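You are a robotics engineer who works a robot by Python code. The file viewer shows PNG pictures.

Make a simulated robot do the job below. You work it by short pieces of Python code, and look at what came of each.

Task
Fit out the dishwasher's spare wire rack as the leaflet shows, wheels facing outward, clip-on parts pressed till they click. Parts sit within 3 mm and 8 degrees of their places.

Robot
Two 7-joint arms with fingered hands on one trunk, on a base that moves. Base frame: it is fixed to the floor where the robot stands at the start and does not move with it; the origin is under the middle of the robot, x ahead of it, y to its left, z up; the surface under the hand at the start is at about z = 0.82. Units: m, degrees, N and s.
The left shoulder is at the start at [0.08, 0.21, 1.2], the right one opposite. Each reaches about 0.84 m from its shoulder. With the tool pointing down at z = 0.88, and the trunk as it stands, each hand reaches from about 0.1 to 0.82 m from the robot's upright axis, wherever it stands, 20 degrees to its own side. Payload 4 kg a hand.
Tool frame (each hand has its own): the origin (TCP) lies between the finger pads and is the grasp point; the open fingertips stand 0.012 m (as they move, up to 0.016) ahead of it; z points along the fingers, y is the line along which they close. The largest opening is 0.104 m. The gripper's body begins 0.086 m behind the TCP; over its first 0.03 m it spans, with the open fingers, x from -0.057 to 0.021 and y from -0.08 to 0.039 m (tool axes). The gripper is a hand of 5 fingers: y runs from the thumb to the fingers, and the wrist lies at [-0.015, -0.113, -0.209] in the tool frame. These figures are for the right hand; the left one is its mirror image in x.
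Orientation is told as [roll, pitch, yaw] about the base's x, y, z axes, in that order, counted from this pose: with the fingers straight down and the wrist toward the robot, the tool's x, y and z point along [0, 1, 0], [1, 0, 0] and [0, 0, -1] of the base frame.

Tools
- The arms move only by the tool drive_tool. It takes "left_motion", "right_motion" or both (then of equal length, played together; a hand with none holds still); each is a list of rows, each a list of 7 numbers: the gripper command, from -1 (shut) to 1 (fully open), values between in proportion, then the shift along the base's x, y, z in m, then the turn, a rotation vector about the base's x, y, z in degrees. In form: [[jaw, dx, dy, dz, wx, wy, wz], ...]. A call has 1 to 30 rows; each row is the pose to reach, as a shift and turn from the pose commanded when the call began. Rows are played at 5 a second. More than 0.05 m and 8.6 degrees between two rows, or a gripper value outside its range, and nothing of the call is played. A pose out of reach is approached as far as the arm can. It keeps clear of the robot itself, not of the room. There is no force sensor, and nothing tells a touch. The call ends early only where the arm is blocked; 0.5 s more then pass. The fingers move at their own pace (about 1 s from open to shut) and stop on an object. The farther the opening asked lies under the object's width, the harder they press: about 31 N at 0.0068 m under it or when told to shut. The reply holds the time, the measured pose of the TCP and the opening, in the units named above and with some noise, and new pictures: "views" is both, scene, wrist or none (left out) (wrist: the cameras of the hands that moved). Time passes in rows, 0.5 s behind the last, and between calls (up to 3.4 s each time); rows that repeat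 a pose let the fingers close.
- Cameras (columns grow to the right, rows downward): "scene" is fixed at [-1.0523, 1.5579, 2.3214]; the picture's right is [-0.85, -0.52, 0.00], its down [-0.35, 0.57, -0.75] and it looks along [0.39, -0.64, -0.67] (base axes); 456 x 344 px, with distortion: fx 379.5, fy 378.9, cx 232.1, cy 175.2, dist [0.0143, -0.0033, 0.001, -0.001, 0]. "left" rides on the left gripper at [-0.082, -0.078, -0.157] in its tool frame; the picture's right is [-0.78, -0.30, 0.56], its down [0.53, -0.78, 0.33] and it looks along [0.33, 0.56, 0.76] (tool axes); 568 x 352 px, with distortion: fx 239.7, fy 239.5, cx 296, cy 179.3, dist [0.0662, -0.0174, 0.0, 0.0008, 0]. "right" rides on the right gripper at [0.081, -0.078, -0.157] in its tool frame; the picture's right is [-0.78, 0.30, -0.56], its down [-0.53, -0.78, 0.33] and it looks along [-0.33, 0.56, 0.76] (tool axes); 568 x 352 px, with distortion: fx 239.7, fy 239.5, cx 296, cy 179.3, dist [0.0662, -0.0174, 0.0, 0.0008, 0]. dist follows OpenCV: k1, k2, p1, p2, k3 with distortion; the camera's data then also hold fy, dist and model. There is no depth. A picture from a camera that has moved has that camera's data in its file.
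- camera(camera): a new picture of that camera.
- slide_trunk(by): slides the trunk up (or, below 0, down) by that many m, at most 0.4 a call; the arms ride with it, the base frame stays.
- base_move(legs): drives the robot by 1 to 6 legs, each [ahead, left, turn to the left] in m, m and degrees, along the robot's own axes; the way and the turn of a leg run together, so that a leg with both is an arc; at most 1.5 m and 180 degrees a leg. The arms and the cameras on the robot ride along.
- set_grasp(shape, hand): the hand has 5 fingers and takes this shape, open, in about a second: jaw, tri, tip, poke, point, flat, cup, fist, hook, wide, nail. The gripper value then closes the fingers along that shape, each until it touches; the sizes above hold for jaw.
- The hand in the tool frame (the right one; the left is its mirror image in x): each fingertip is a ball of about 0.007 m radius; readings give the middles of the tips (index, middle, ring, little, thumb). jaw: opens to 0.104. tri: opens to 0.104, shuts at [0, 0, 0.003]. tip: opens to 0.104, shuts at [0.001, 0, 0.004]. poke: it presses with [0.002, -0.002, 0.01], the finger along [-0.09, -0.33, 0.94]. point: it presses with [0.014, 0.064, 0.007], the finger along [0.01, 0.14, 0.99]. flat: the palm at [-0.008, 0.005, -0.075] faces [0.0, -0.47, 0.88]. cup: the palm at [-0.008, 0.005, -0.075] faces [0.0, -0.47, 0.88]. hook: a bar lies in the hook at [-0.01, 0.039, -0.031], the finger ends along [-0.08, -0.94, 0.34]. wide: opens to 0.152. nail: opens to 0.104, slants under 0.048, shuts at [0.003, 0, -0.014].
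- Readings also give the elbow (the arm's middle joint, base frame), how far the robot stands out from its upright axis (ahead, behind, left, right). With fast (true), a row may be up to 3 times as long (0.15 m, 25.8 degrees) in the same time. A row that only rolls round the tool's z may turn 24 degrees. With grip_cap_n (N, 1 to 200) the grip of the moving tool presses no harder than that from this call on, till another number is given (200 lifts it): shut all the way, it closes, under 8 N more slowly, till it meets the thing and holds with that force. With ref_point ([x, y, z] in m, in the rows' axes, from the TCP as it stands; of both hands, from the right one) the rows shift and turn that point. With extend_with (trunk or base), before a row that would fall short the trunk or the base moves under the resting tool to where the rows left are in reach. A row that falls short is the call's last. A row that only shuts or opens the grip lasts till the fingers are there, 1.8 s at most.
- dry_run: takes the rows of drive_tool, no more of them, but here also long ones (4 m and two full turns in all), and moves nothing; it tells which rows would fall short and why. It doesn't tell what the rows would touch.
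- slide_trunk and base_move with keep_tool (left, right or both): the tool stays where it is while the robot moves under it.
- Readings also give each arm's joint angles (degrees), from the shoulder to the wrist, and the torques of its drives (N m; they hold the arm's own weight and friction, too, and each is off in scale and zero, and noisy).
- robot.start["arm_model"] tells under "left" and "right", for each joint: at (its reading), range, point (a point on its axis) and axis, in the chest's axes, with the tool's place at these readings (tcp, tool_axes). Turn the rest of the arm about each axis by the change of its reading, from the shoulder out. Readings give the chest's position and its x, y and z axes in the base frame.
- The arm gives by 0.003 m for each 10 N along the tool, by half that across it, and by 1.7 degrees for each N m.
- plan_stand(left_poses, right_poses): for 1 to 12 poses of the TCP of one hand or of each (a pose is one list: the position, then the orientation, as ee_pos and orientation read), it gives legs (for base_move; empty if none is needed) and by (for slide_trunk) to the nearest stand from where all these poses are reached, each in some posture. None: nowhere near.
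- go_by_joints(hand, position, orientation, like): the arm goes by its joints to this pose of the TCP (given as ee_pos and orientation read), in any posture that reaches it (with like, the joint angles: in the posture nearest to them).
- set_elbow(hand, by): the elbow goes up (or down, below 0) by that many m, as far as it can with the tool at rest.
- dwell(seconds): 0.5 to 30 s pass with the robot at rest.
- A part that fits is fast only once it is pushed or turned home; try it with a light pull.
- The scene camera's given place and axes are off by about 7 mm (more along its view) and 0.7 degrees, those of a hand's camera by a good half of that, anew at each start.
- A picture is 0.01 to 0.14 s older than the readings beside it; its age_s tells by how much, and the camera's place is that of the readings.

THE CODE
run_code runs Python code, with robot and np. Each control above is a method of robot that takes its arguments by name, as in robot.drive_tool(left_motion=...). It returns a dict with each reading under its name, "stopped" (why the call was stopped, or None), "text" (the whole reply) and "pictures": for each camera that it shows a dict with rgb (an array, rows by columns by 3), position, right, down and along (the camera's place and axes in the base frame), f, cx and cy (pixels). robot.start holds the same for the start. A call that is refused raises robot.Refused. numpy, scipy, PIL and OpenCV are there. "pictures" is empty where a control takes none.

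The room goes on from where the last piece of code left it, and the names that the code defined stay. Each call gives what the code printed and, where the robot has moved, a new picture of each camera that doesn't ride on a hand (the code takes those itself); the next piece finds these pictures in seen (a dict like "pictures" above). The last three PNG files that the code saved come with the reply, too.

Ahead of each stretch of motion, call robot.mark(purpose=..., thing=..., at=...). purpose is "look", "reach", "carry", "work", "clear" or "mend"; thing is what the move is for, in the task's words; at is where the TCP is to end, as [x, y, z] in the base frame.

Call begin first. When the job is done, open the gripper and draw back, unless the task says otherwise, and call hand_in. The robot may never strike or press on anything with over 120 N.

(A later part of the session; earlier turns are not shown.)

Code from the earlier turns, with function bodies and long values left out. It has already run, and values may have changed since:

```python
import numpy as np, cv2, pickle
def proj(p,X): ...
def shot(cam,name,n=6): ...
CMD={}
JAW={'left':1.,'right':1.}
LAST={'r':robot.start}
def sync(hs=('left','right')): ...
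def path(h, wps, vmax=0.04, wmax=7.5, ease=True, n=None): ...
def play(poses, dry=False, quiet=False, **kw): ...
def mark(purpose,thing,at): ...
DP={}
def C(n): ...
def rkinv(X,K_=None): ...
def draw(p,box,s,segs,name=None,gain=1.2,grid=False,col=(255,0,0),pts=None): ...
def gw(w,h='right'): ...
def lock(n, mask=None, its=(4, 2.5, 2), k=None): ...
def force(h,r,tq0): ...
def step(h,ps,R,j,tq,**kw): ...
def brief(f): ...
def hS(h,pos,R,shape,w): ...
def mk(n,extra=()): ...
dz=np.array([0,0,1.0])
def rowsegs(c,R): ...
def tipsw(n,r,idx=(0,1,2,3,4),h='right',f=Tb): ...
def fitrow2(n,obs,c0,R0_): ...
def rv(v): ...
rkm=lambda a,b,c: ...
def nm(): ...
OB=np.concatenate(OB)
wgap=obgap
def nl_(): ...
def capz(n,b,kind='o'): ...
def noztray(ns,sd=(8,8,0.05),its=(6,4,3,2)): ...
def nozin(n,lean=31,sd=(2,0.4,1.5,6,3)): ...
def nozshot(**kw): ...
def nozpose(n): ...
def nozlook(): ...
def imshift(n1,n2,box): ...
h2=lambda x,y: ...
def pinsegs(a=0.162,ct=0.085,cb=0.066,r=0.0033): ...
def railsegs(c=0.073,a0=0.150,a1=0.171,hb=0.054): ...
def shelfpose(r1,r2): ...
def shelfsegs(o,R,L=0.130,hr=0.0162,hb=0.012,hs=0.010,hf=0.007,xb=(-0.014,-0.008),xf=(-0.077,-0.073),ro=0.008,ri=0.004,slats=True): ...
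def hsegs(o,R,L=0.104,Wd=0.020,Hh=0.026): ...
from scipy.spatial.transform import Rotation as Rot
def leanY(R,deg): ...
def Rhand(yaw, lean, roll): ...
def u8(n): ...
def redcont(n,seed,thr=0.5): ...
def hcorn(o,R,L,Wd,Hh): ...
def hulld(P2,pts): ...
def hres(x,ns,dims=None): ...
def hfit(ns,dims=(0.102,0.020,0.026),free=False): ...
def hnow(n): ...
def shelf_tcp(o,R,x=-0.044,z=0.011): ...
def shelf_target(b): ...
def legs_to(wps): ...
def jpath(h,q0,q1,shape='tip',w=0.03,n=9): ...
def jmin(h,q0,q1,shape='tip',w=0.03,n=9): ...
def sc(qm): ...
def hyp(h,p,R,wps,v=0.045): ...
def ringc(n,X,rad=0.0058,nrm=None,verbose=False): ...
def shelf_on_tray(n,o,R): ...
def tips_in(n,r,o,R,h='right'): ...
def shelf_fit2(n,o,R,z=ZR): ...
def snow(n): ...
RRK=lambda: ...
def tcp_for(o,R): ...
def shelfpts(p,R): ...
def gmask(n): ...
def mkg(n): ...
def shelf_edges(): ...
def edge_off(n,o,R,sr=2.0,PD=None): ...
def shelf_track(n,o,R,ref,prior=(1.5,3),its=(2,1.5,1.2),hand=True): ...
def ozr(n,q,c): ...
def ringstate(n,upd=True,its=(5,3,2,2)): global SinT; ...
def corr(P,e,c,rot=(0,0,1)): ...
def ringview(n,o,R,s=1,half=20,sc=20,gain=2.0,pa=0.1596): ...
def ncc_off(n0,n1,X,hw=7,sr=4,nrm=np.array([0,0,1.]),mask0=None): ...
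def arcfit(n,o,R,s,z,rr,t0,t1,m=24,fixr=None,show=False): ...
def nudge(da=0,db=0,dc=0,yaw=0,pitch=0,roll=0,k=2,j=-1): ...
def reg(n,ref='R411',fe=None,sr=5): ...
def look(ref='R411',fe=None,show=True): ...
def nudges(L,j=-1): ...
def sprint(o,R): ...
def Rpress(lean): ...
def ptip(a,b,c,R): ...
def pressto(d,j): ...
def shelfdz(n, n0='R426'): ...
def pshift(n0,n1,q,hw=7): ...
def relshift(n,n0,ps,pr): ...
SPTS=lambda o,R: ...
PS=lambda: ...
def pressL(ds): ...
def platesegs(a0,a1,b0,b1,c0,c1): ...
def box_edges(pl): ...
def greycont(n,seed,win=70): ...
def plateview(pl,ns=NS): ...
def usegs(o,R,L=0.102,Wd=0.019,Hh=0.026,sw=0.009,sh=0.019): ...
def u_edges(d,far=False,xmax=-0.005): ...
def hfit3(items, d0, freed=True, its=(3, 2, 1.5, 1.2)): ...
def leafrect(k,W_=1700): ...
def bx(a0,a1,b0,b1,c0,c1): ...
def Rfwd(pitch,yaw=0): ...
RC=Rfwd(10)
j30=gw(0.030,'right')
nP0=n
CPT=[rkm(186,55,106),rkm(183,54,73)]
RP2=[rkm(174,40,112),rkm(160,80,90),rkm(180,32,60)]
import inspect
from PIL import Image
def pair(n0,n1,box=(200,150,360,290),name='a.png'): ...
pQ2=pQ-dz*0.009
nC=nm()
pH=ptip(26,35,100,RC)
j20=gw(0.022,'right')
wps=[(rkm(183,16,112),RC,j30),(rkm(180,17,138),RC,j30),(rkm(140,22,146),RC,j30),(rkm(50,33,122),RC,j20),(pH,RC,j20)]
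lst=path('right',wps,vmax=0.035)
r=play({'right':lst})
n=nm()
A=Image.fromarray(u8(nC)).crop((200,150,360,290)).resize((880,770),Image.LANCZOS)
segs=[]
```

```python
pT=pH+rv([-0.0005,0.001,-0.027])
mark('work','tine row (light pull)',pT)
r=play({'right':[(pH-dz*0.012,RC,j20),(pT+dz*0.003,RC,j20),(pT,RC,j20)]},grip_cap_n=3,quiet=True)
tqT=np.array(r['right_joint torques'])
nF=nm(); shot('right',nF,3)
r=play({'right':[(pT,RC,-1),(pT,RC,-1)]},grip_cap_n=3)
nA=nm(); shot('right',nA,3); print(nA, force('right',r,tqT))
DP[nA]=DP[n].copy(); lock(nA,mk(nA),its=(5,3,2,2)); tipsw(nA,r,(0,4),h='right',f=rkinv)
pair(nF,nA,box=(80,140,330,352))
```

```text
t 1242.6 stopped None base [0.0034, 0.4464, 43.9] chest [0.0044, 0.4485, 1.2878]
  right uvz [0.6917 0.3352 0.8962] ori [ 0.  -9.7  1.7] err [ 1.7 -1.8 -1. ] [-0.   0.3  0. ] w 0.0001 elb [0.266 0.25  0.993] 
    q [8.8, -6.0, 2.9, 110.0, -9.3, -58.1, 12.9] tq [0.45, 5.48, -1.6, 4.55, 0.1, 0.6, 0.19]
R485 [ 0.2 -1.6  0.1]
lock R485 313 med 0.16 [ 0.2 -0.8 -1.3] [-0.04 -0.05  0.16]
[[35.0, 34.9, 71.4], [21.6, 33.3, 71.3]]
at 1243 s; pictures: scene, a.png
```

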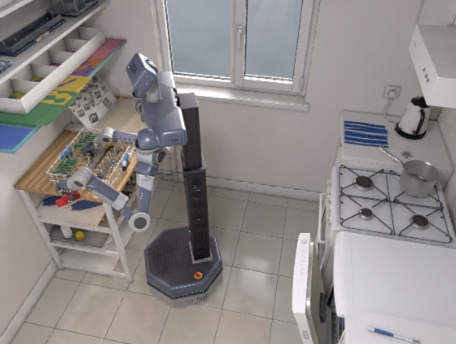

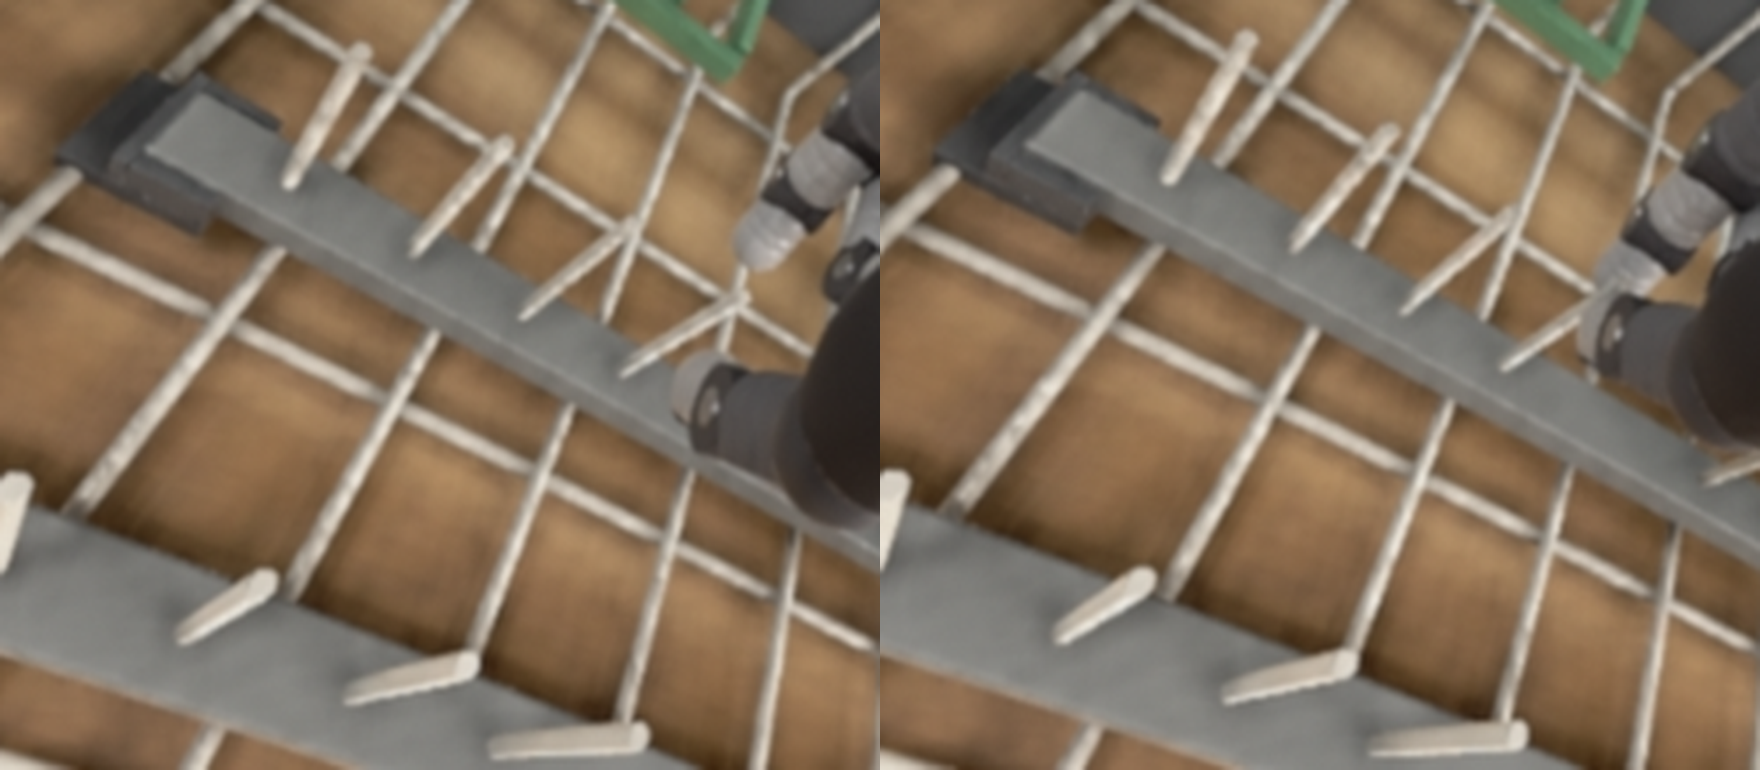

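```python
brief(relshift)
RPT=[rkm(26,125,27),rkm(26,95,27),rkm(26,65,27)]
RP3=[rkm(-54.5,95,27),rkm(-54.5,65,27)]
print(np.array(CPT), np.array(RP2))
```

```text
relshift : print '   shelf' ps get_iter X swap build_li swap get_iter for_iter =>X; pshift n0, n proj C n0 call1 X None [] call2 0 [] call3 list_app jump_bac swap =>X; 'rack' pr get_iter X swap build_li swap get_iter for_iter =>X; pshift n0, n proj C n0 call1 X None [] call2 0 [] call3 list_app jump_bac swap =>X; call4 return_c swap swap =>X; reraise swap swap =>X; reraise

[[0.68091929 0.62380888 0.9264126 ]
 [0.67848282 0.62179304 0.8934126 ]] [[0.67514556 0.60548774 0.9324126 ]
 [0.64764601 0.63773328 0.9104126 ]
 [0.68362955 0.60019417 0.8804126 ]]
at 1243 s; pictures: none, as the robot has not moved
```

```python
RPT=[rkm(26,125,28),rkm(26,95,28),rkm(26,65,28)]
RP3=[rkm(-54.5,95,28),rkm(-54.5,65,28),rkm(14,142,24)]
for d in (0.0025,0.005):
    r=step('right',[pT+dz*d],RC,-1,tqT)
    n=nm(); shot('right',n,3); print(n)
    relshift(n,nA,RPT,RP3)
    if force('right',r,tqT)[2]<-3.5: break
pair(nA,n,box=(80,140,330,352))
```

```text
cmd [25.2 36.  79.3] act [24.5 35.5 79.2] F [ 0.2 -1.1 -0.9] w 0.0001 0.0127 None
R486
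   shelf [[-0.4, 1.1], [-0.8, 0.9], [-0.2, 0.1]] rack [[0.1, 0.0], [-0.8, 0.0], [-1.4, 0.7]]
cmd [25.2 36.  81.8] act [24.8 34.3 81.2] F [-0.3 -1.  -0.7] w 0.0001 0.0127 None
R487
   shelf [[-0.7, 1.9], [-1.1, 1.3], [-0.4, 0.3]] rack [[0.3, 0.2], [-1.2, 0.1], [1.1, 3.7]]
at 1244 s; pictures: scene, a.png
```

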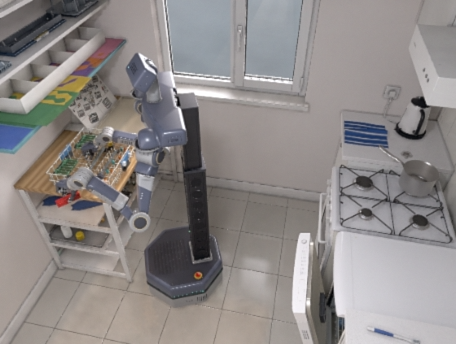

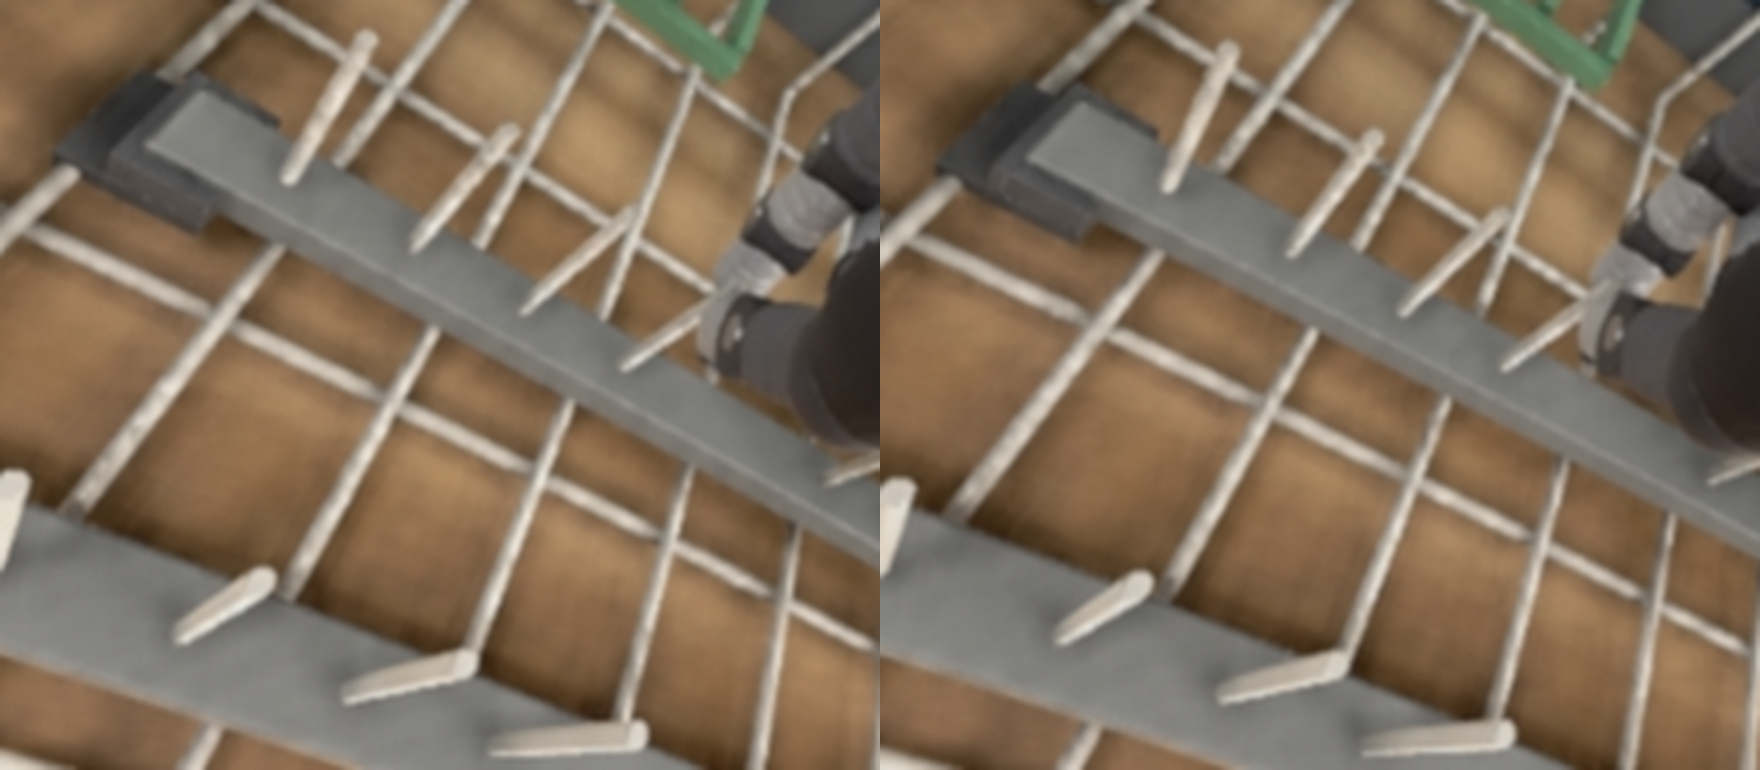

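```python
mark('work','tine row (lift clear, press home)',pT-dz*0.002)
r=step('right',[pT+dz*0.0075,pT+dz*0.0075],RC,-1,tqT,grip_cap_n=200)
n1=nm(); shot('right',n1,3); relshift(n1,nA,RPT,RP3)
r=step('right',[pT+dz*0.003,pT-dz*0.002,pT-dz*0.006],RC,-1,tqT)
n2=nm(); shot('right',n2,3); relshift(n2,nA,RPT,RP3)
pair(n1,n2,box=(80,140,330,352))
```

```text
cmd [25.2 36.  84.3] act [27.7 34.5 85. ] F [ 4.8 -0.   0. ] w 0.0001 0.0127 None
   shelf [[-4.7, 4.9], [-2.9, 4.9], [0.1, 4.9]] rack [[-1.9, 4.9], [-1.9, 4.9], [-4.9, 4.9]]
cmd [25.2 36.  70.8] act [28.3 31.1 72.8] F [ 6.1 -4.6  3.2] w 0.0001 0.0126 None
   shelf [[-4.9, -4.9], [-4.6, 0.9], [-2.7, 2.8]] rack [[-4.9, 2.3], [-4.9, 4.1], [-4.9, 1.3]]
at 1246 s; pictures: scene, a.png
```

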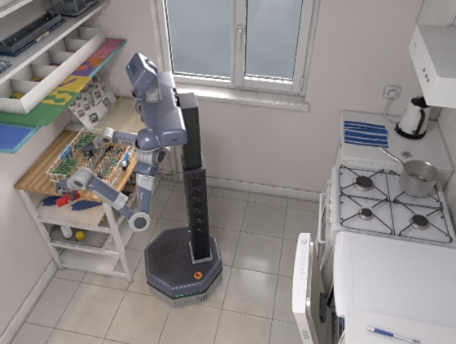

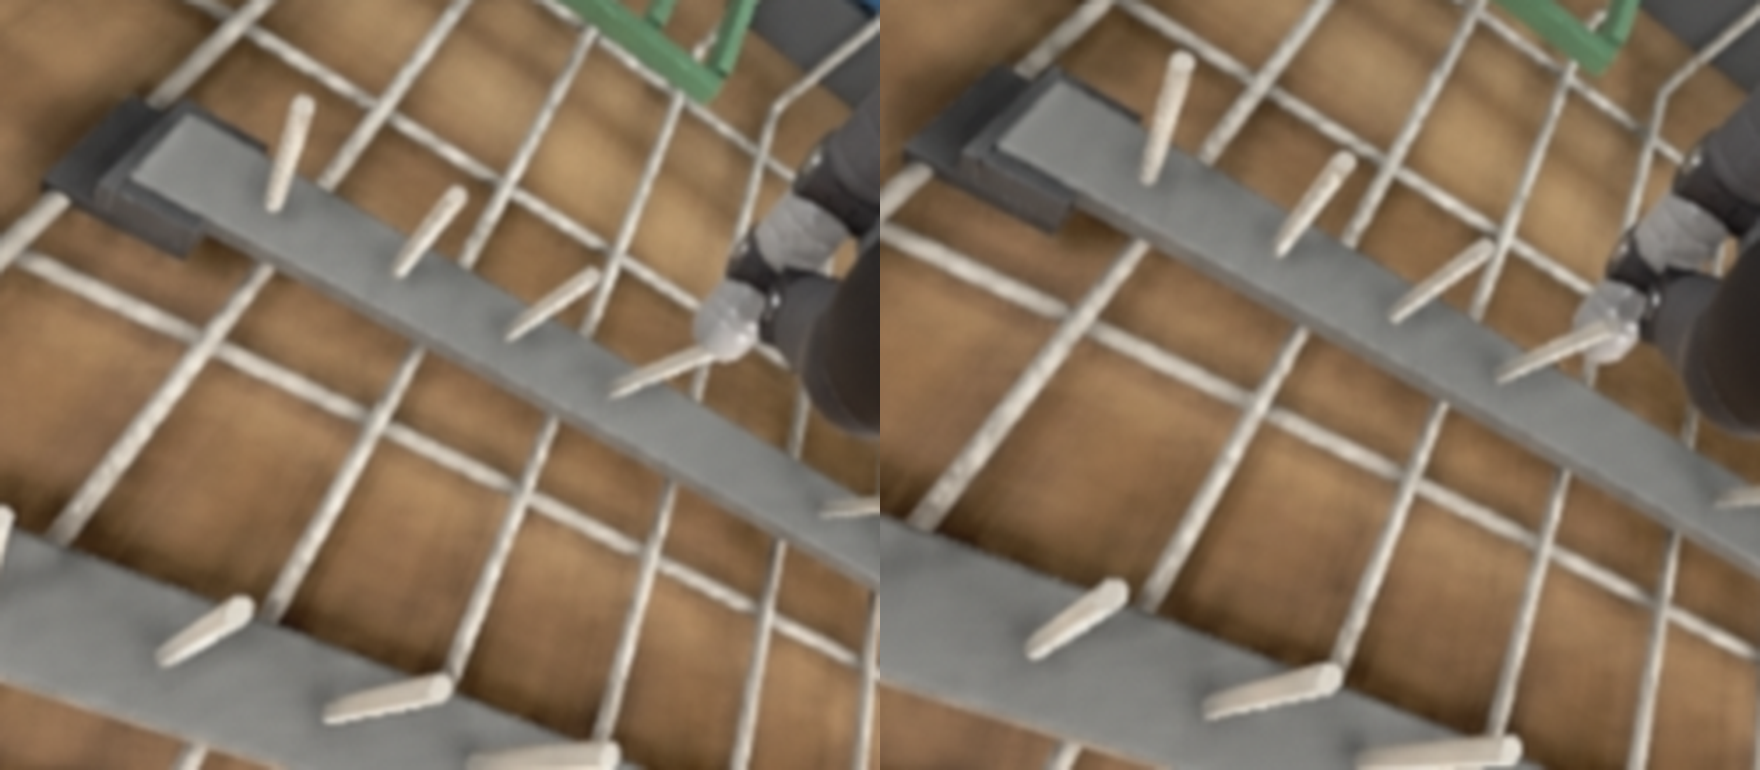

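```python
mark('mend','tine row',pT)
r=play({'right':[(pT-dz*0.004,RC,gw(0.008,'right')),(pT-dz*0.002,RC,j20),(pT,RC,j20),(pT,RC,j20)]},grip_cap_n=3)
print(force('right',r,tqT))
n=nm(); shot('right',n,3); print(n)
DP[n]=DP[nA].copy(); lock(n,mk(n),its=(5,3,2,2)); tipsw(n,r,(0,4),h='right',f=rkinv)
segs=[]
for a in (26,-54.5):
    for b in (-125,-95,-65,-35,35,65,95,125):
        segs.append((rkm(a,b,27),rkm(a,b,83)))
draw(C(n),(80,130,400,352),5,segs,'a.png',col=(255,0,0))
```

```text
t 1247.5 stopped None base [0.0033, 0.4465, 43.9] chest [0.0047, 0.45, 1.2878]
  right uvz [0.691  0.3346 0.8951] ori [ 0.  -9.7  1.7] err [ 1.1 -2.4 -2.1] [-0.   0.3  0. ] w 0.0227 elb [0.262 0.25  0.989] 
    q [8.8, -6.2, 2.9, 109.9, -9.3, -57.8, 13.0] tq [0.76, 5.36, -0.72, 4.63, -0.29, 0.65, 0.14]
[-0.3  0.   0. ]
R490
lock R490 312 med 0.19 [ 0.2 -0.8 -1.1] [-0.03 -0.13  0.12]
[[42.2, 33.8, 73.7], [7.3, 34.2, 68.5]]
at 1247 s; pictures: scene, a.png
```

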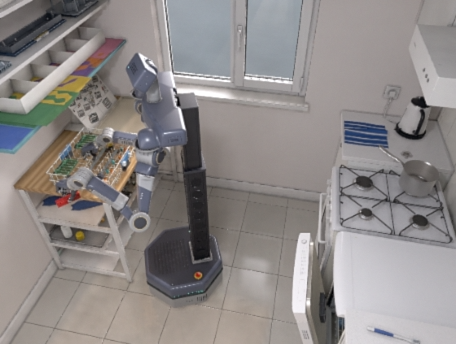

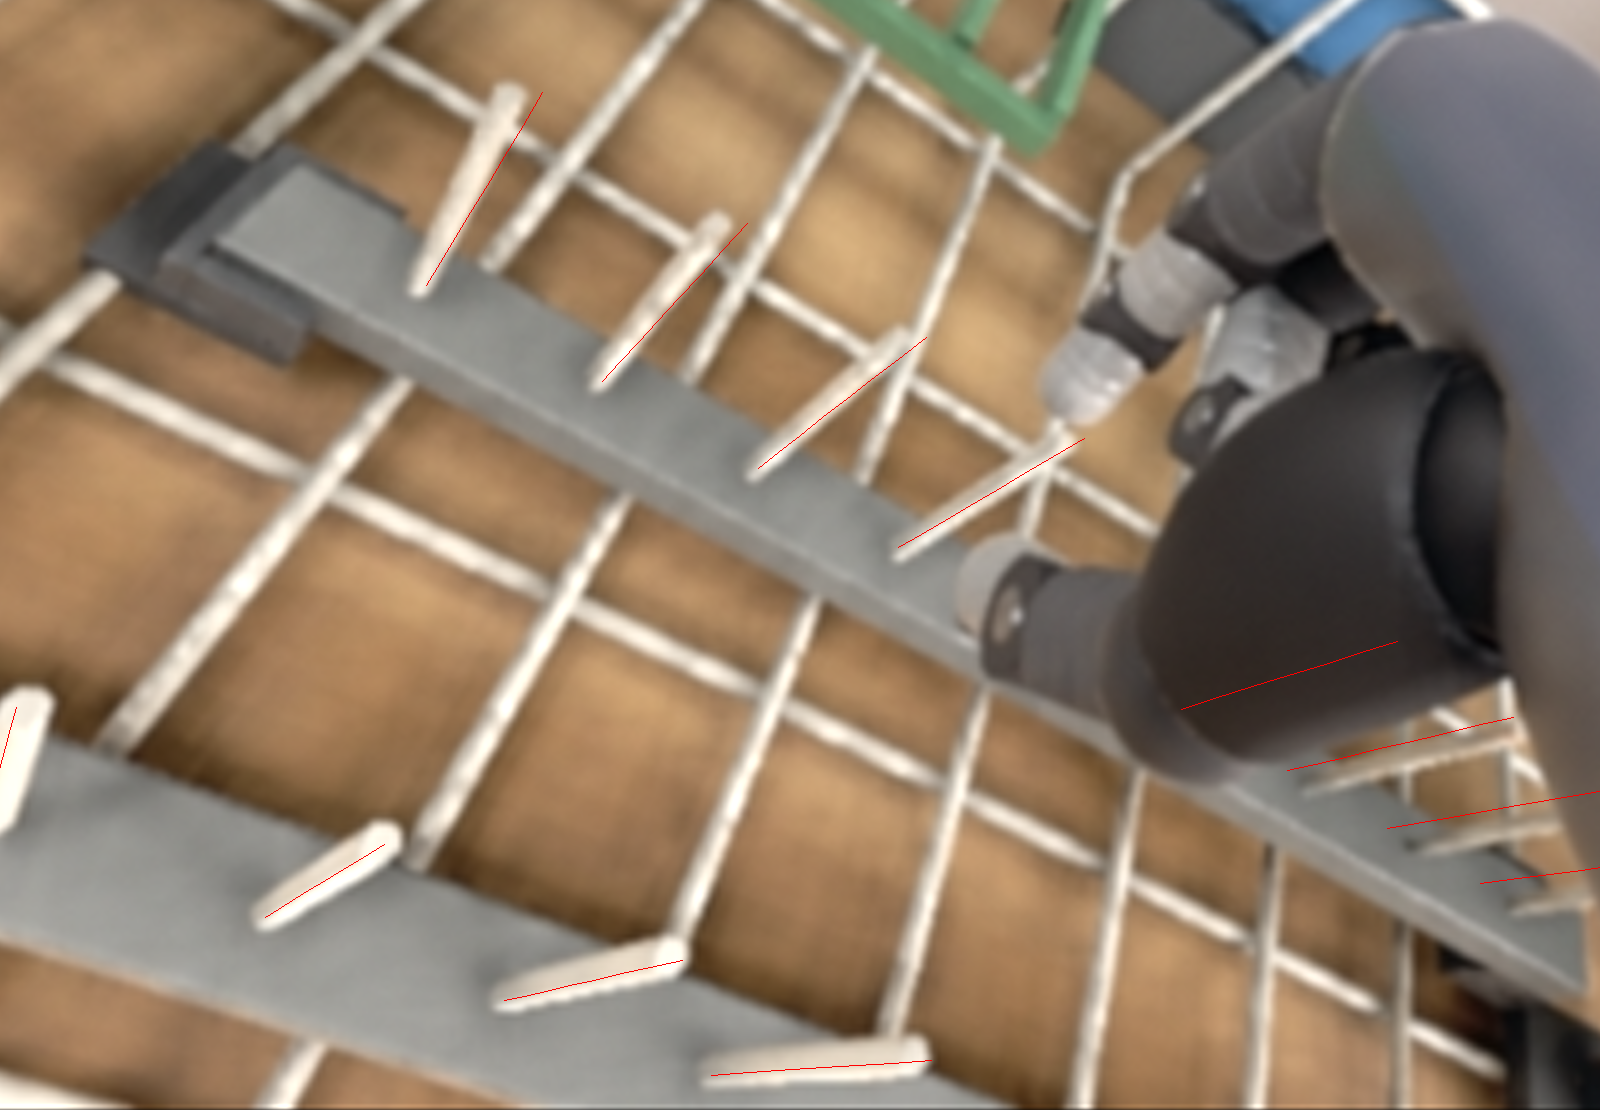

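```python
from scipy.optimize import least_squares
def rowfit_(n,obs,box,s,x0=None,free=(0,1,2,3,4,5),hb=24.,ht=82.,a0=26.):
    # obs: list of (b, is_top, px, py) in crop coords
    def pts_(x):
        Rm=Rot.from_rotvec(np.radians(x[3:6])).as_matrix()
        P=np.array([[0,b,(ht-hb) if t else 0] for b,t,_,_ in obs],float)@Rm.T+np.array([a0,0,hb])+x[:3]
        return np.array([rkm(*p) for p in P])
    o=np.array([[box[0]+(u+0.5)/s-0.5,box[1]+(v+0.5)/s-0.5] for _,_,u,v in obs])
    def f(x):
        return np.r_[(proj(C(n),pts_(x))-o).ravel(),x*0.01]
    s_=least_squares(f,np.zeros(6))
    print(n,np.round(s_.x,2),np.round(np.abs(s_.fun[:-6]).max(),2))
    return s_.x
x0_=rowfit_('R483',[(125,0,272,270),(125,1,362,100),(95,0,436,357),(95,1,556,213),(65,0,587,434),(35,0,722,505),(-35,0,992,653),(-65,0,1102,707),(-95,0,1192,763),(-125,0,1290,806),(-65,1,1285,657),(-95,1,1392,718)],(100,150),5)
x1_=rowfit_('R490',[(125,0,418,292),(125,1,512,94),(95,0,597,387),(95,1,720,220),(65,0,752,477),(65,1,903,334),(35,0,897,556),(35,1,1060,430),(-65,0,1305,790),(-95,0,1420,852),(-125,0,1512,910)],(80,130),5)
A=Image.fromarray(u8('R483')).crop((320,270,420,352)).resize((880,722),Image.LANCZOS)
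B=Image.fromarray(u8('R490')).crop((330,270,430,352)).resize((880,722),Image.LANCZOS)
im=Image.new('RGB',(1760,722)); im.paste(A,(0,0)); im.paste(B,(880,0)); im.point(lambda v:min(255,int(v*1.5))).save('a.png')
```

```text
R483 [-1.    0.02 -0.94 -1.2   0.56 -0.65] 1.49
R490 [-2.44 -0.08  4.37 -3.66 -0.7  -1.88] 1.48
at 1247 s; pictures: a.png
```

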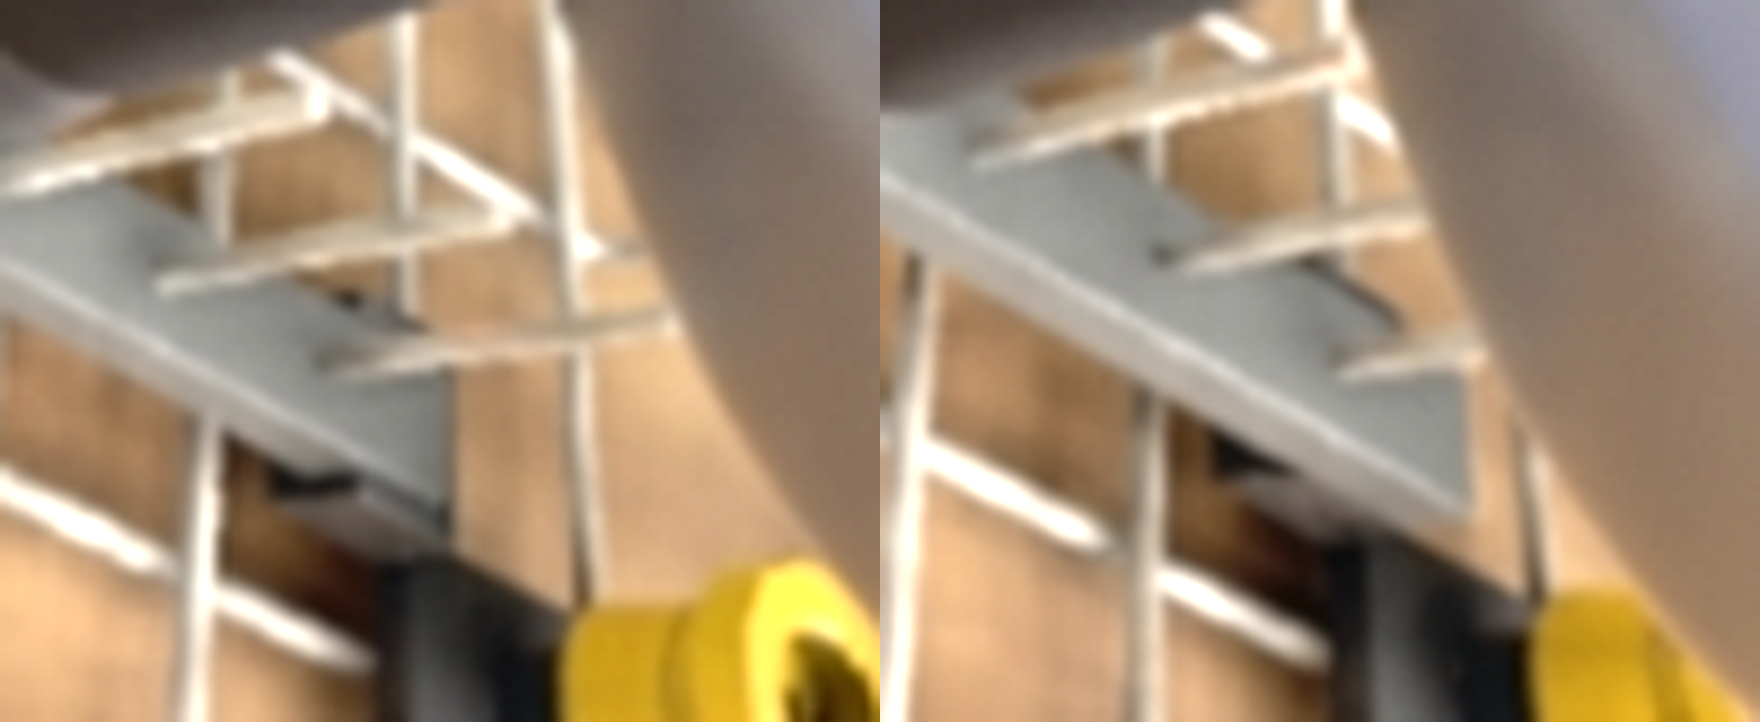

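```python
def cp(box,s,u,v): return [box[0]+(u+0.5)/s-0.5,box[1]+(v+0.5)/s-0.5]
for nm_,uv in (('LF',(85,235)),('LR',(160,155)),('RF',(1355,895)),('RR',(1355,800))):
    print(nm_,[np.round(ozr('R483',cp((100,150),5,*uv),c_),1).tolist() for c_ in (20,24,28)])
Ob=np.array(OB)
m=(np.abs(Ob[:,0]-0.026)<0.045)&(np.abs(Ob[:,1])<0.032)&(Ob[:,2]<0.04)
print(np.unique(np.round(Ob[m][:,[1,2,3]]*1000,0),axis=0).tolist())
print(np.unique(np.round(Ob[m&(np.abs(Ob[:,1])<0.003)][:,[0,2,3]]*1000,0),axis=0).tolist())
mt=(Ob[:,2]>0.034)
def gapT(S):
    P=np.array([rkinv(s[:3]) for s in S]); O=Ob[mt]
    D=np.linalg.norm(P[:,None]-O[None,:,:3],axis=2)-O[None,:,3]-S[:,3:4]
    i,j=np.unravel_index(D.argmin(),D.shape); return round(D[i,j]*1000,1),int(i),(O[j,:3]*1000).round().tolist()
for pit in (10,20,30):
  for b in (0,8,14):
    R_=Rfwd(pit); p=ptip(26,b,24,R_)
    print(pit,b,[gapT(hS('right',p,R_,'tip',w)) for w in (0.002,0.018,0.032)])
```

```text
LF [[17.9, 150.1, 20.0], [16.1, 149.5, 24.0], [14.4, 148.8, 28.0]]
LR [[35.9, 150.5, 20.0], [33.8, 149.8, 24.0], [31.7, 149.1, 28.0]]
RF [[16.6, -155.4, 20.0], [14.9, -150.6, 24.0], [13.2, -145.8, 28.0]]
RR [[38.0, -156.3, 20.0], [35.9, -151.5, 24.0], [33.8, -146.6, 28.0]]
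[[-32.0, 24.0, 6.0], [-30.0, 5.0, 2.0], [-29.0, 24.0, 6.0], [-27.0, 5.0, 2.0], [-26.0, 24.0, 6.0], [-24.0, 5.0, 2.0], [-23.0, 24.0, 6.0], [-21.0, 5.0, 2.0], [-20.0, 24.0, 6.0], [-18.0, 5.0, 2.0], [-17.0, 24.0, 6.0], [-15.0, 5.0, 2.0], [-14.0, 24.0, 6.0], [-12.0, 5.0, 2.0], [-11.0, 24.0, 6.0], [-9.0, 5.0, 2.0], [-8.0, 24.0, 6.0], [-6.0, 5.0, 2.0], [-5.0, 24.0, 6.0], [-3.0, 5.0, 2.0], [-2.0, 24.0, 6.0], [0.0, 5.0, 2.0], [0.0, 9.0, 2.0], [2.0, 24.0, 6.0], [3.0, 5.0, 2.0], [5.0, 24.0, 6.0], [6.0, 5.0, 2.0], [8.0, 24.0, 6.0], [9.0, 5.0, 2.0], [11.0, 24.0, 6.0], [12.0, 5.0, 2.0], [14.0, 24.0, 6.0], [15.0, 5.0, 2.0], [17.0, 24.0, 6.0], [18.0, 5.0, 2.0], [20.0, 24.0, 6.0], [21.0, 5.0, 2.0], [23.0, 24.0, 6.0], [24.0, 5.0, 2.0], [26.0, 24.0, 6.0], [27.0, 5.0, 2.0], [29.0, 24.0, 6.0], [30.0, 5.0, 2.0], [32.0, 24.0, 6.0]]
[[-18.0, 9.0, 2.0], [-15.0, 9.0, 2.0], [-12.0, 9.0, 2.0], [-9.0, 9.0, 2.0], [-6.0, 9.0, 2.0], [-3.0, 9.0, 2.0], [0.0, 5.0, 2.0], [0.0, 9.0, 2.0], [3.0, 9.0, 2.0], [6.0, 9.0, 2.0], [9.0, 9.0, 2.0], [12.0, 9.0, 2.0], [15.0, 9.0, 2.0], [18.0, 9.0, 2.0], [20.0, 24.0, 6.0], [21.0, 9.0, 2.0], [24.0, 9.0, 2.0], [27.0, 9.0, 2.0], [30.0, 9.0, 2.0], [30.0, 24.0, 6.0], [33.0, 9.0, 2.0], [36.0, 9.0, 2.0], [39.0, 9.0, 2.0], [42.0, 9.0, 2.0], [45.0, 9.0, 2.0], [48.0, 9.0, 2.0], [51.0, 9.0, 2.0], [54.0, 9.0, 2.0], [57.0, 9.0, 2.0], [60.0, 9.0, 2.0], [63.0, 9.0, 2.0], [66.0, 9.0, 2.0], [69.0, 9.0, 2.0]]
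10 0 [(np.float64(-4.9), 34, [26.0, -35.0, 61.0]), (np.float64(-4.9), 34, [26.0, -35.0, 61.0]), (np.float64(-4.9), 34, [26.0, -35.0, 61.0])]
10 8 [(np.float64(-7.4), 43, [26.0, -35.0, 73.0]), (np.float64(-7.4), 43, [26.0, -35.0, 73.0]), (np.float64(-7.4), 43, [26.0, -35.0, 73.0])]
10 14 [(np.float64(-9.3), 43, [26.0, -35.0, 73.0]), (np.float64(-9.3), 43, [26.0, -35.0, 73.0]), (np.float64(-9.3), 43, [26.0, -35.0, 73.0])]
20 0 [(np.float64(-6.4), 32, [26.0, -35.0, 76.0]), (np.float64(-6.4), 32, [26.0, -35.0, 76.0]), (np.float64(-6.4), 32, [26.0, -35.0, 76.0])]
20 8 [(np.float64(-1.4), 43, [26.0, -35.0, 73.0]), (np.float64(-1.4), 43, [26.0, -35.0, 73.0]), (np.float64(-1.4), 43, [26.0, -35.0, 73.0])]
20 14 [(np.float64(-2.0), 43, [26.0, -35.0, 73.0]), (np.float64(-2.0), 43, [26.0, -35.0, 73.0]), (np.float64(-2.0), 43, [26.0, -35.0, 73.0])]
30 0 [(np.float64(-12.3), 61, [-176.0, -15.0, 112.0]), (np.float64(-12.3), 61, [-176.0, -15.0, 112.0]), (np.float64(-12.3), 61, [-176.0, -15.0, 112.0])]
30 8 [(np.float64(-12.3), 61, [-176.0, -6.0, 112.0]), (np.float64(-12.3), 61, [-176.0, -6.0, 112.0]), (np.float64(-12.3), 61, [-176.0, -6.0, 112.0])]
30 14 [(np.float64(-12.3), 61, [-176.0, 0.0, 112.0]), (np.float64(-12.3), 61, [-176.0, 0.0, 112.0]), (np.float64(-12.3), 61, [-176.0, 0.0, 112.0])]
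at 1247 s; pictures: none, as the robot has not moved
```

```python
for pit in (0,5,10,15):
  for b in (0,8,14):
    R_=Rfwd(pit); p=ptip(25,b,20,R_)
    try: print(pit,b,[gapT(hS('right',p,R_,'jaw',w)) for w in (0.016,0.036)])
    except Exception as e: print(e); break
brief(hS)
```

```text
0 0 [(np.float64(8.0), 40, [26.0, -35.0, 39.0]), (np.float64(16.8), 56, [26.0, -35.0, 79.0])]
0 8 [(np.float64(6.0), 40, [26.0, -35.0, 39.0]), (np.float64(15.9), 40, [26.0, -35.0, 39.0])]
0 14 [(np.float64(7.1), 40, [26.0, -35.0, 39.0]), (np.float64(16.7), 40, [26.0, -35.0, 39.0])]
5 0 [(np.float64(6.5), 40, [26.0, -35.0, 39.0]), (np.float64(15.6), 40, [26.0, -35.0, 39.0])]
5 8 [(np.float64(4.3), 40, [26.0, -35.0, 39.0]), (np.float64(14.3), 40, [26.0, -35.0, 39.0])]
5 14 [(np.float64(5.6), 40, [26.0, -35.0, 39.0]), (np.float64(15.0), 40, [26.0, -35.0, 39.0])]
10 0 [(np.float64(5.1), 40, [26.0, -35.0, 39.0]), (np.float64(13.9), 40, [26.0, -35.0, 42.0])]
10 8 [(np.float64(2.6), 40, [26.0, -35.0, 39.0]), (np.float64(12.4), 40, [26.0, -35.0, 42.0])]
10 14 [(np.float64(4.1), 40, [26.0, -35.0, 39.0]), (np.float64(13.2), 40, [26.0, -35.0, 42.0])]
15 0 [(np.float64(3.7), 40, [26.0, -35.0, 42.0]), (np.float64(10.6), 38, [26.0, -35.0, 79.0])]
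15 8 [(np.float64(0.8), 40, [26.0, -35.0, 42.0]), (np.float64(10.5), 40, [26.0, -35.0, 42.0])]
15 14 [(np.float64(2.5), 40, [26.0, -35.0, 42.0]), (np.float64(11.4), 40, [26.0, -35.0, 42.0])]
hS : fmodel h, shape w call3 =>s; np c_ pos, s None None build_sl None 3 build_sl build_tu [] R T @ + s None None build_sl 3 build_tu [] build_tu [] RET
at 1247 s; pictures: none, as the robot has not moved
```

```python
RJ=Rfwd(0)
pU=ptip(25,10,108,RJ)
mark('mend','tine row',ptip(23,-4,25,RJ))
lst=path('right',[(pT+dz*0.018,RC,j20),(pU,RJ,j20)],vmax=0.025)
r=play({'right':lst},quiet=True)
print(gapT(hS('right',pU,RJ,'jaw',0.104)))
r=robot.set_grasp(shape='jaw',hand='right'); sync(); LAST['r']=r
print(np.round(rkinv(CMD['right'][0])*1000,1),JAW, r['right_grip_width'])
j36=gw(0.036,'right')
pB=ptip(23.5,-4,26,RJ)
lst=path('right',[(ptip(24,0,92,RJ),RJ,gw(0.06,'right')),(ptip(23.5,-4,60,RJ),RJ,gw(0.044,'right')),(pB,RJ,j36)],vmax=0.022)
print([(np.round(rkinv(p)*1000).tolist(),round(j,2)) for p,R,j in lst])
```

```text
(np.float64(35.3), 0, [-54.0, 35.0, 79.0])
[ 26.8   8.6 111.3] {'left': -1.0, 'right': -0.5769230769230769} 0.1008
[([25.0, 4.0, 102.0], -0.15), ([24.0, -2.0, 82.0], 0.02), ([24.0, -4.0, 61.0], -0.16), ([24.0, -4.0, 40.0], -0.26), ([24.0, -4.0, 30.0], -0.31)]
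at 1250 s; pictures: scene
```

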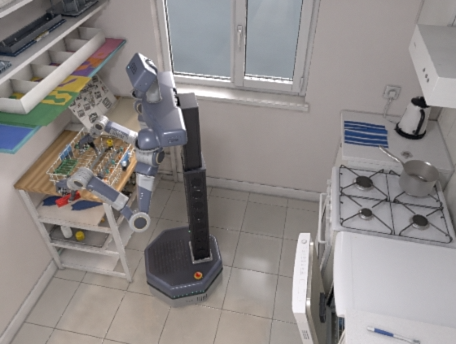

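```python
JAW['right']=1.0
lst=path('right',[(ptip(24,0,92,RJ),RJ,gw(0.06,'right')),(ptip(23.5,-4,60,RJ),RJ,gw(0.044,'right')),(pB,RJ,j36)],vmax=0.018)
lst.append((pB,RJ,j36))
print([(np.round(rkinv(p)*1000).tolist(),round(j,2)) for p,R,j in lst])
r=play({'right':lst},grip_cap_n=4)
tqT=np.array(r['right_joint torques'])
n=nm(); shot('right',n,3); print(n)
DP[n]=DP['R490'].copy(); lock(n,mk(n),its=(5,3,2,2)); tipsw(n,r,(0,1,2,3,4),h='right',f=rkinv)
def barsegs(a=25,c=24): 
    P=[rkm(a-9,150,c),rkm(a+9,150,c),rkm(a+9,-150,c),rkm(a-9,-150,c)]
    return [(P[i],P[(i+1)%4]) for i in range(4)]
draw(C(n),(0,60,440,352),4,barsegs(),'a.png',col=(255,0,0))
```

```text
[([26.0, 5.0, 104.0], 0.6), ([24.0, -1.0, 88.0], 0.08), ([24.0, -3.0, 72.0], -0.08), ([24.0, -4.0, 55.0], -0.19), ([24.0, -4.0, 38.0], -0.27), ([24.0, -4.0, 30.0], -0.31), ([24.0, -4.0, 30.0], -0.31)]
t 1251.5 stopped None base [0.0034, 0.4464, 43.9] chest [0.0048, 0.4499, 1.2878]
  right uvz [0.6892 0.2962 0.8488] ori [0.  0.  1.8] err [-0.6 -0.8 -1.4] [0.  0.  0.1] w 0.0355 elb [0.283 0.261 0.987] 
    q [13.5, -2.0, 8.0, 101.8, -0.6, -62.9, 1.6] tq [0.5, 5.89, -0.93, 4.46, -0.12, 0.46, 0.22]
R491
lock R491 339 med 0.24 [-1.  -2.8 -0.3] [0.1  0.14 0.21]
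[[48.4, -0.2, 25.0], [47.5, -16.1, 24.0], [47.7, -33.1, 28.3], [50.7, -48.5, 40.3], [-2.3, -5.7, 25.9]]
at 1251 s; pictures: scene, a.png
```

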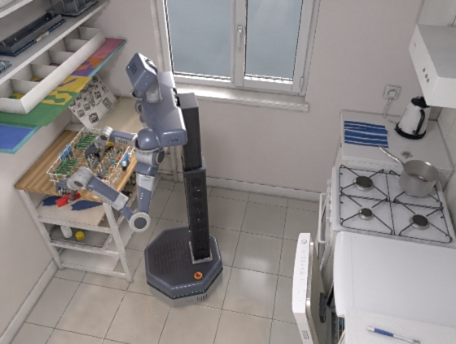

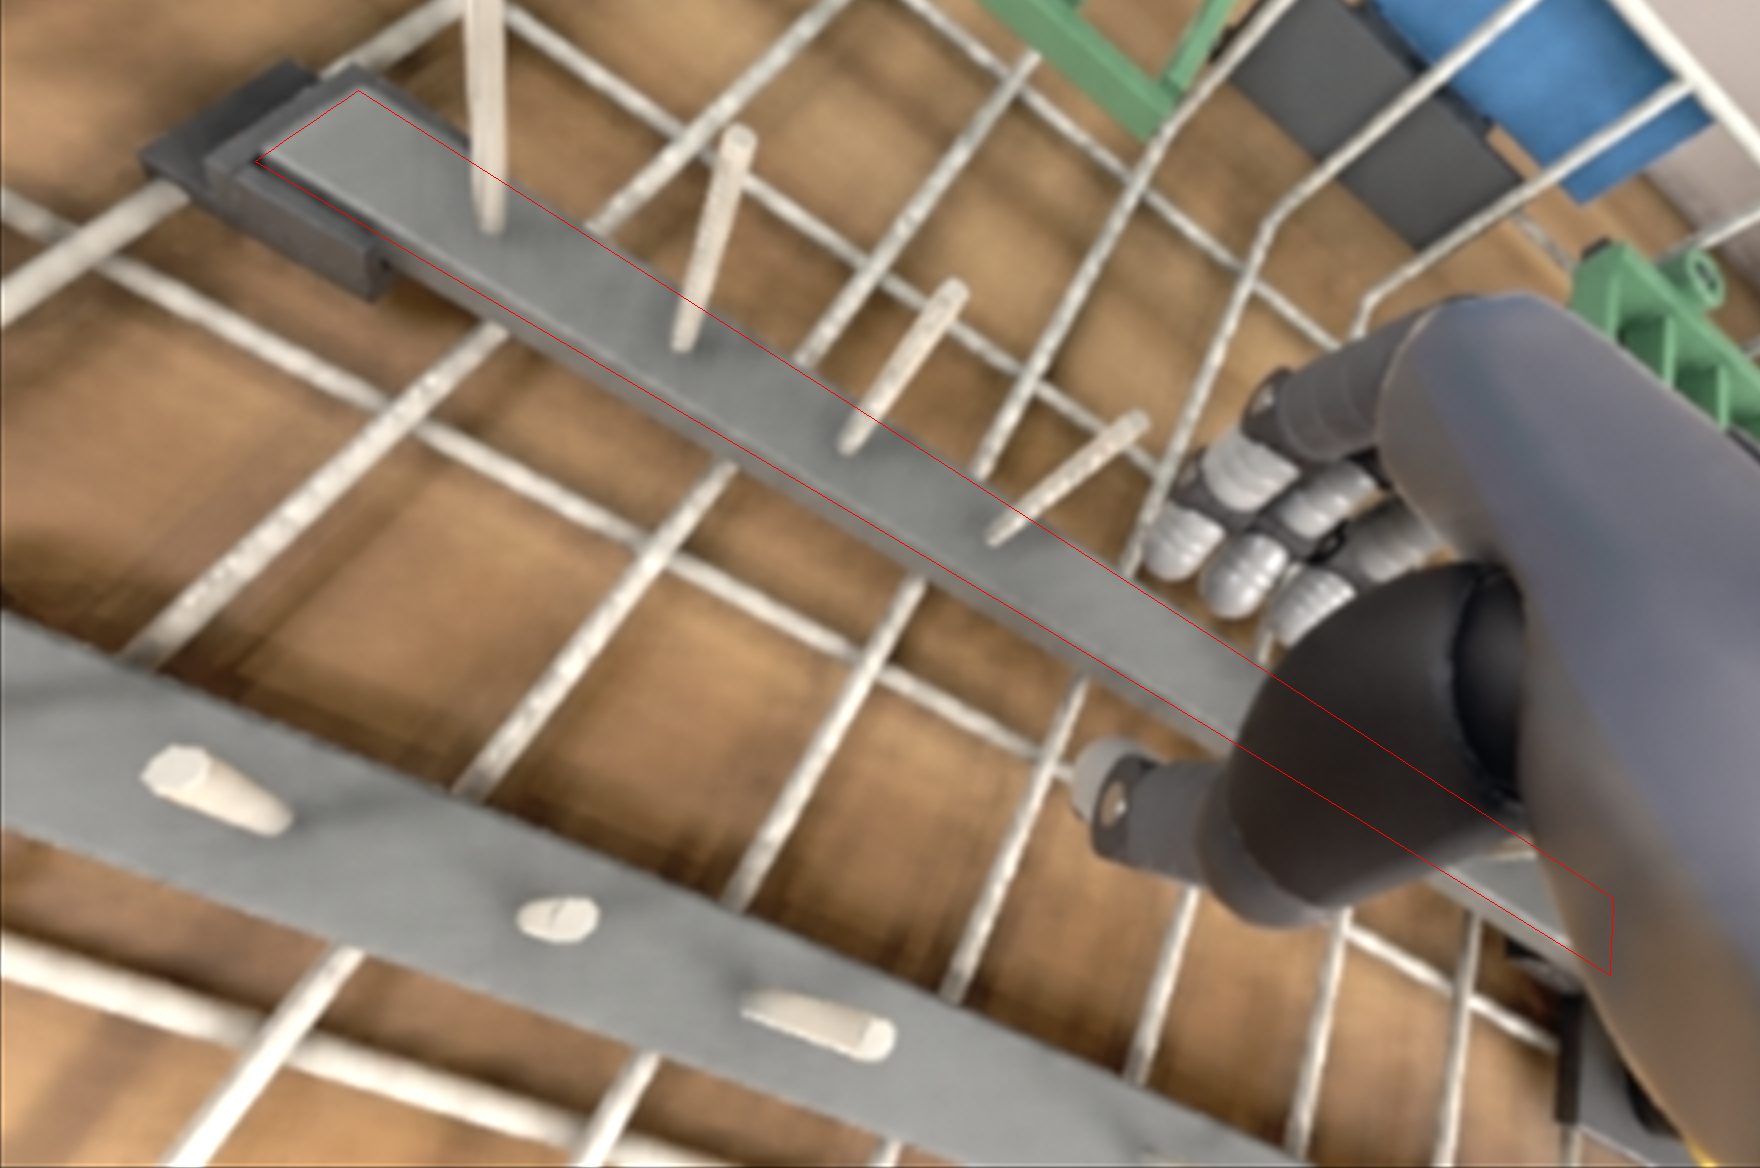

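```python
j10=gw(0.009,'right')
pB2=pB+rv([0.0025,-0.003,0.0])
r=play({'right':[(pB2,RJ,gw(0.026,'right')),(pB2,RJ,j10),(pB2,RJ,j10),(pB2,RJ,j10)]},grip_cap_n=4)
print(force('right',r,tqT))
n=nm(); shot('right',n,3); print(n)
DP[n]=DP['R491'].copy(); lock(n,mk(n),its=(5,3,2,2)); tipsw(n,r,(0,1,2,3,4),h='right',f=rkinv)
segs=[(rkm(25,b,24),rkm(25,b,82)) for b in (-125,-95,-65,-35,35,65,95,125)]
draw(C(n),(0,60,440,352),4,barsegs()+segs,'a.png',col=(255,0,0))
```

```text
t 1253.3 stopped None base [0.0034, 0.4464, 43.9] chest [0.0048, 0.45, 1.2878]
  right uvz [0.691  0.292  0.8489] ori [0.  0.  1.8] err [-1.4 -2.1 -1.3] [0.  0.  0.1] w 0.0153 elb [0.287 0.263 0.987] 
    q [13.9, -1.5, 8.4, 101.2, -0.1, -62.7, 0.6] tq [0.83, 6.31, -0.67, 4.6, -0.08, 0.45, 0.19]
[ 0.1  0.2 -0.6]
R492
lock R492 337 med 0.27 [ 0.  -2.3 -0.9] [0.15 0.14 0.14]
[[39.0, -2.7, 23.8], [39.5, -20.5, 23.9], [38.6, -36.6, 28.0], [35.6, -51.4, 39.7], [9.5, -9.5, 25.1]]
at 1253 s; pictures: scene, a.png
```

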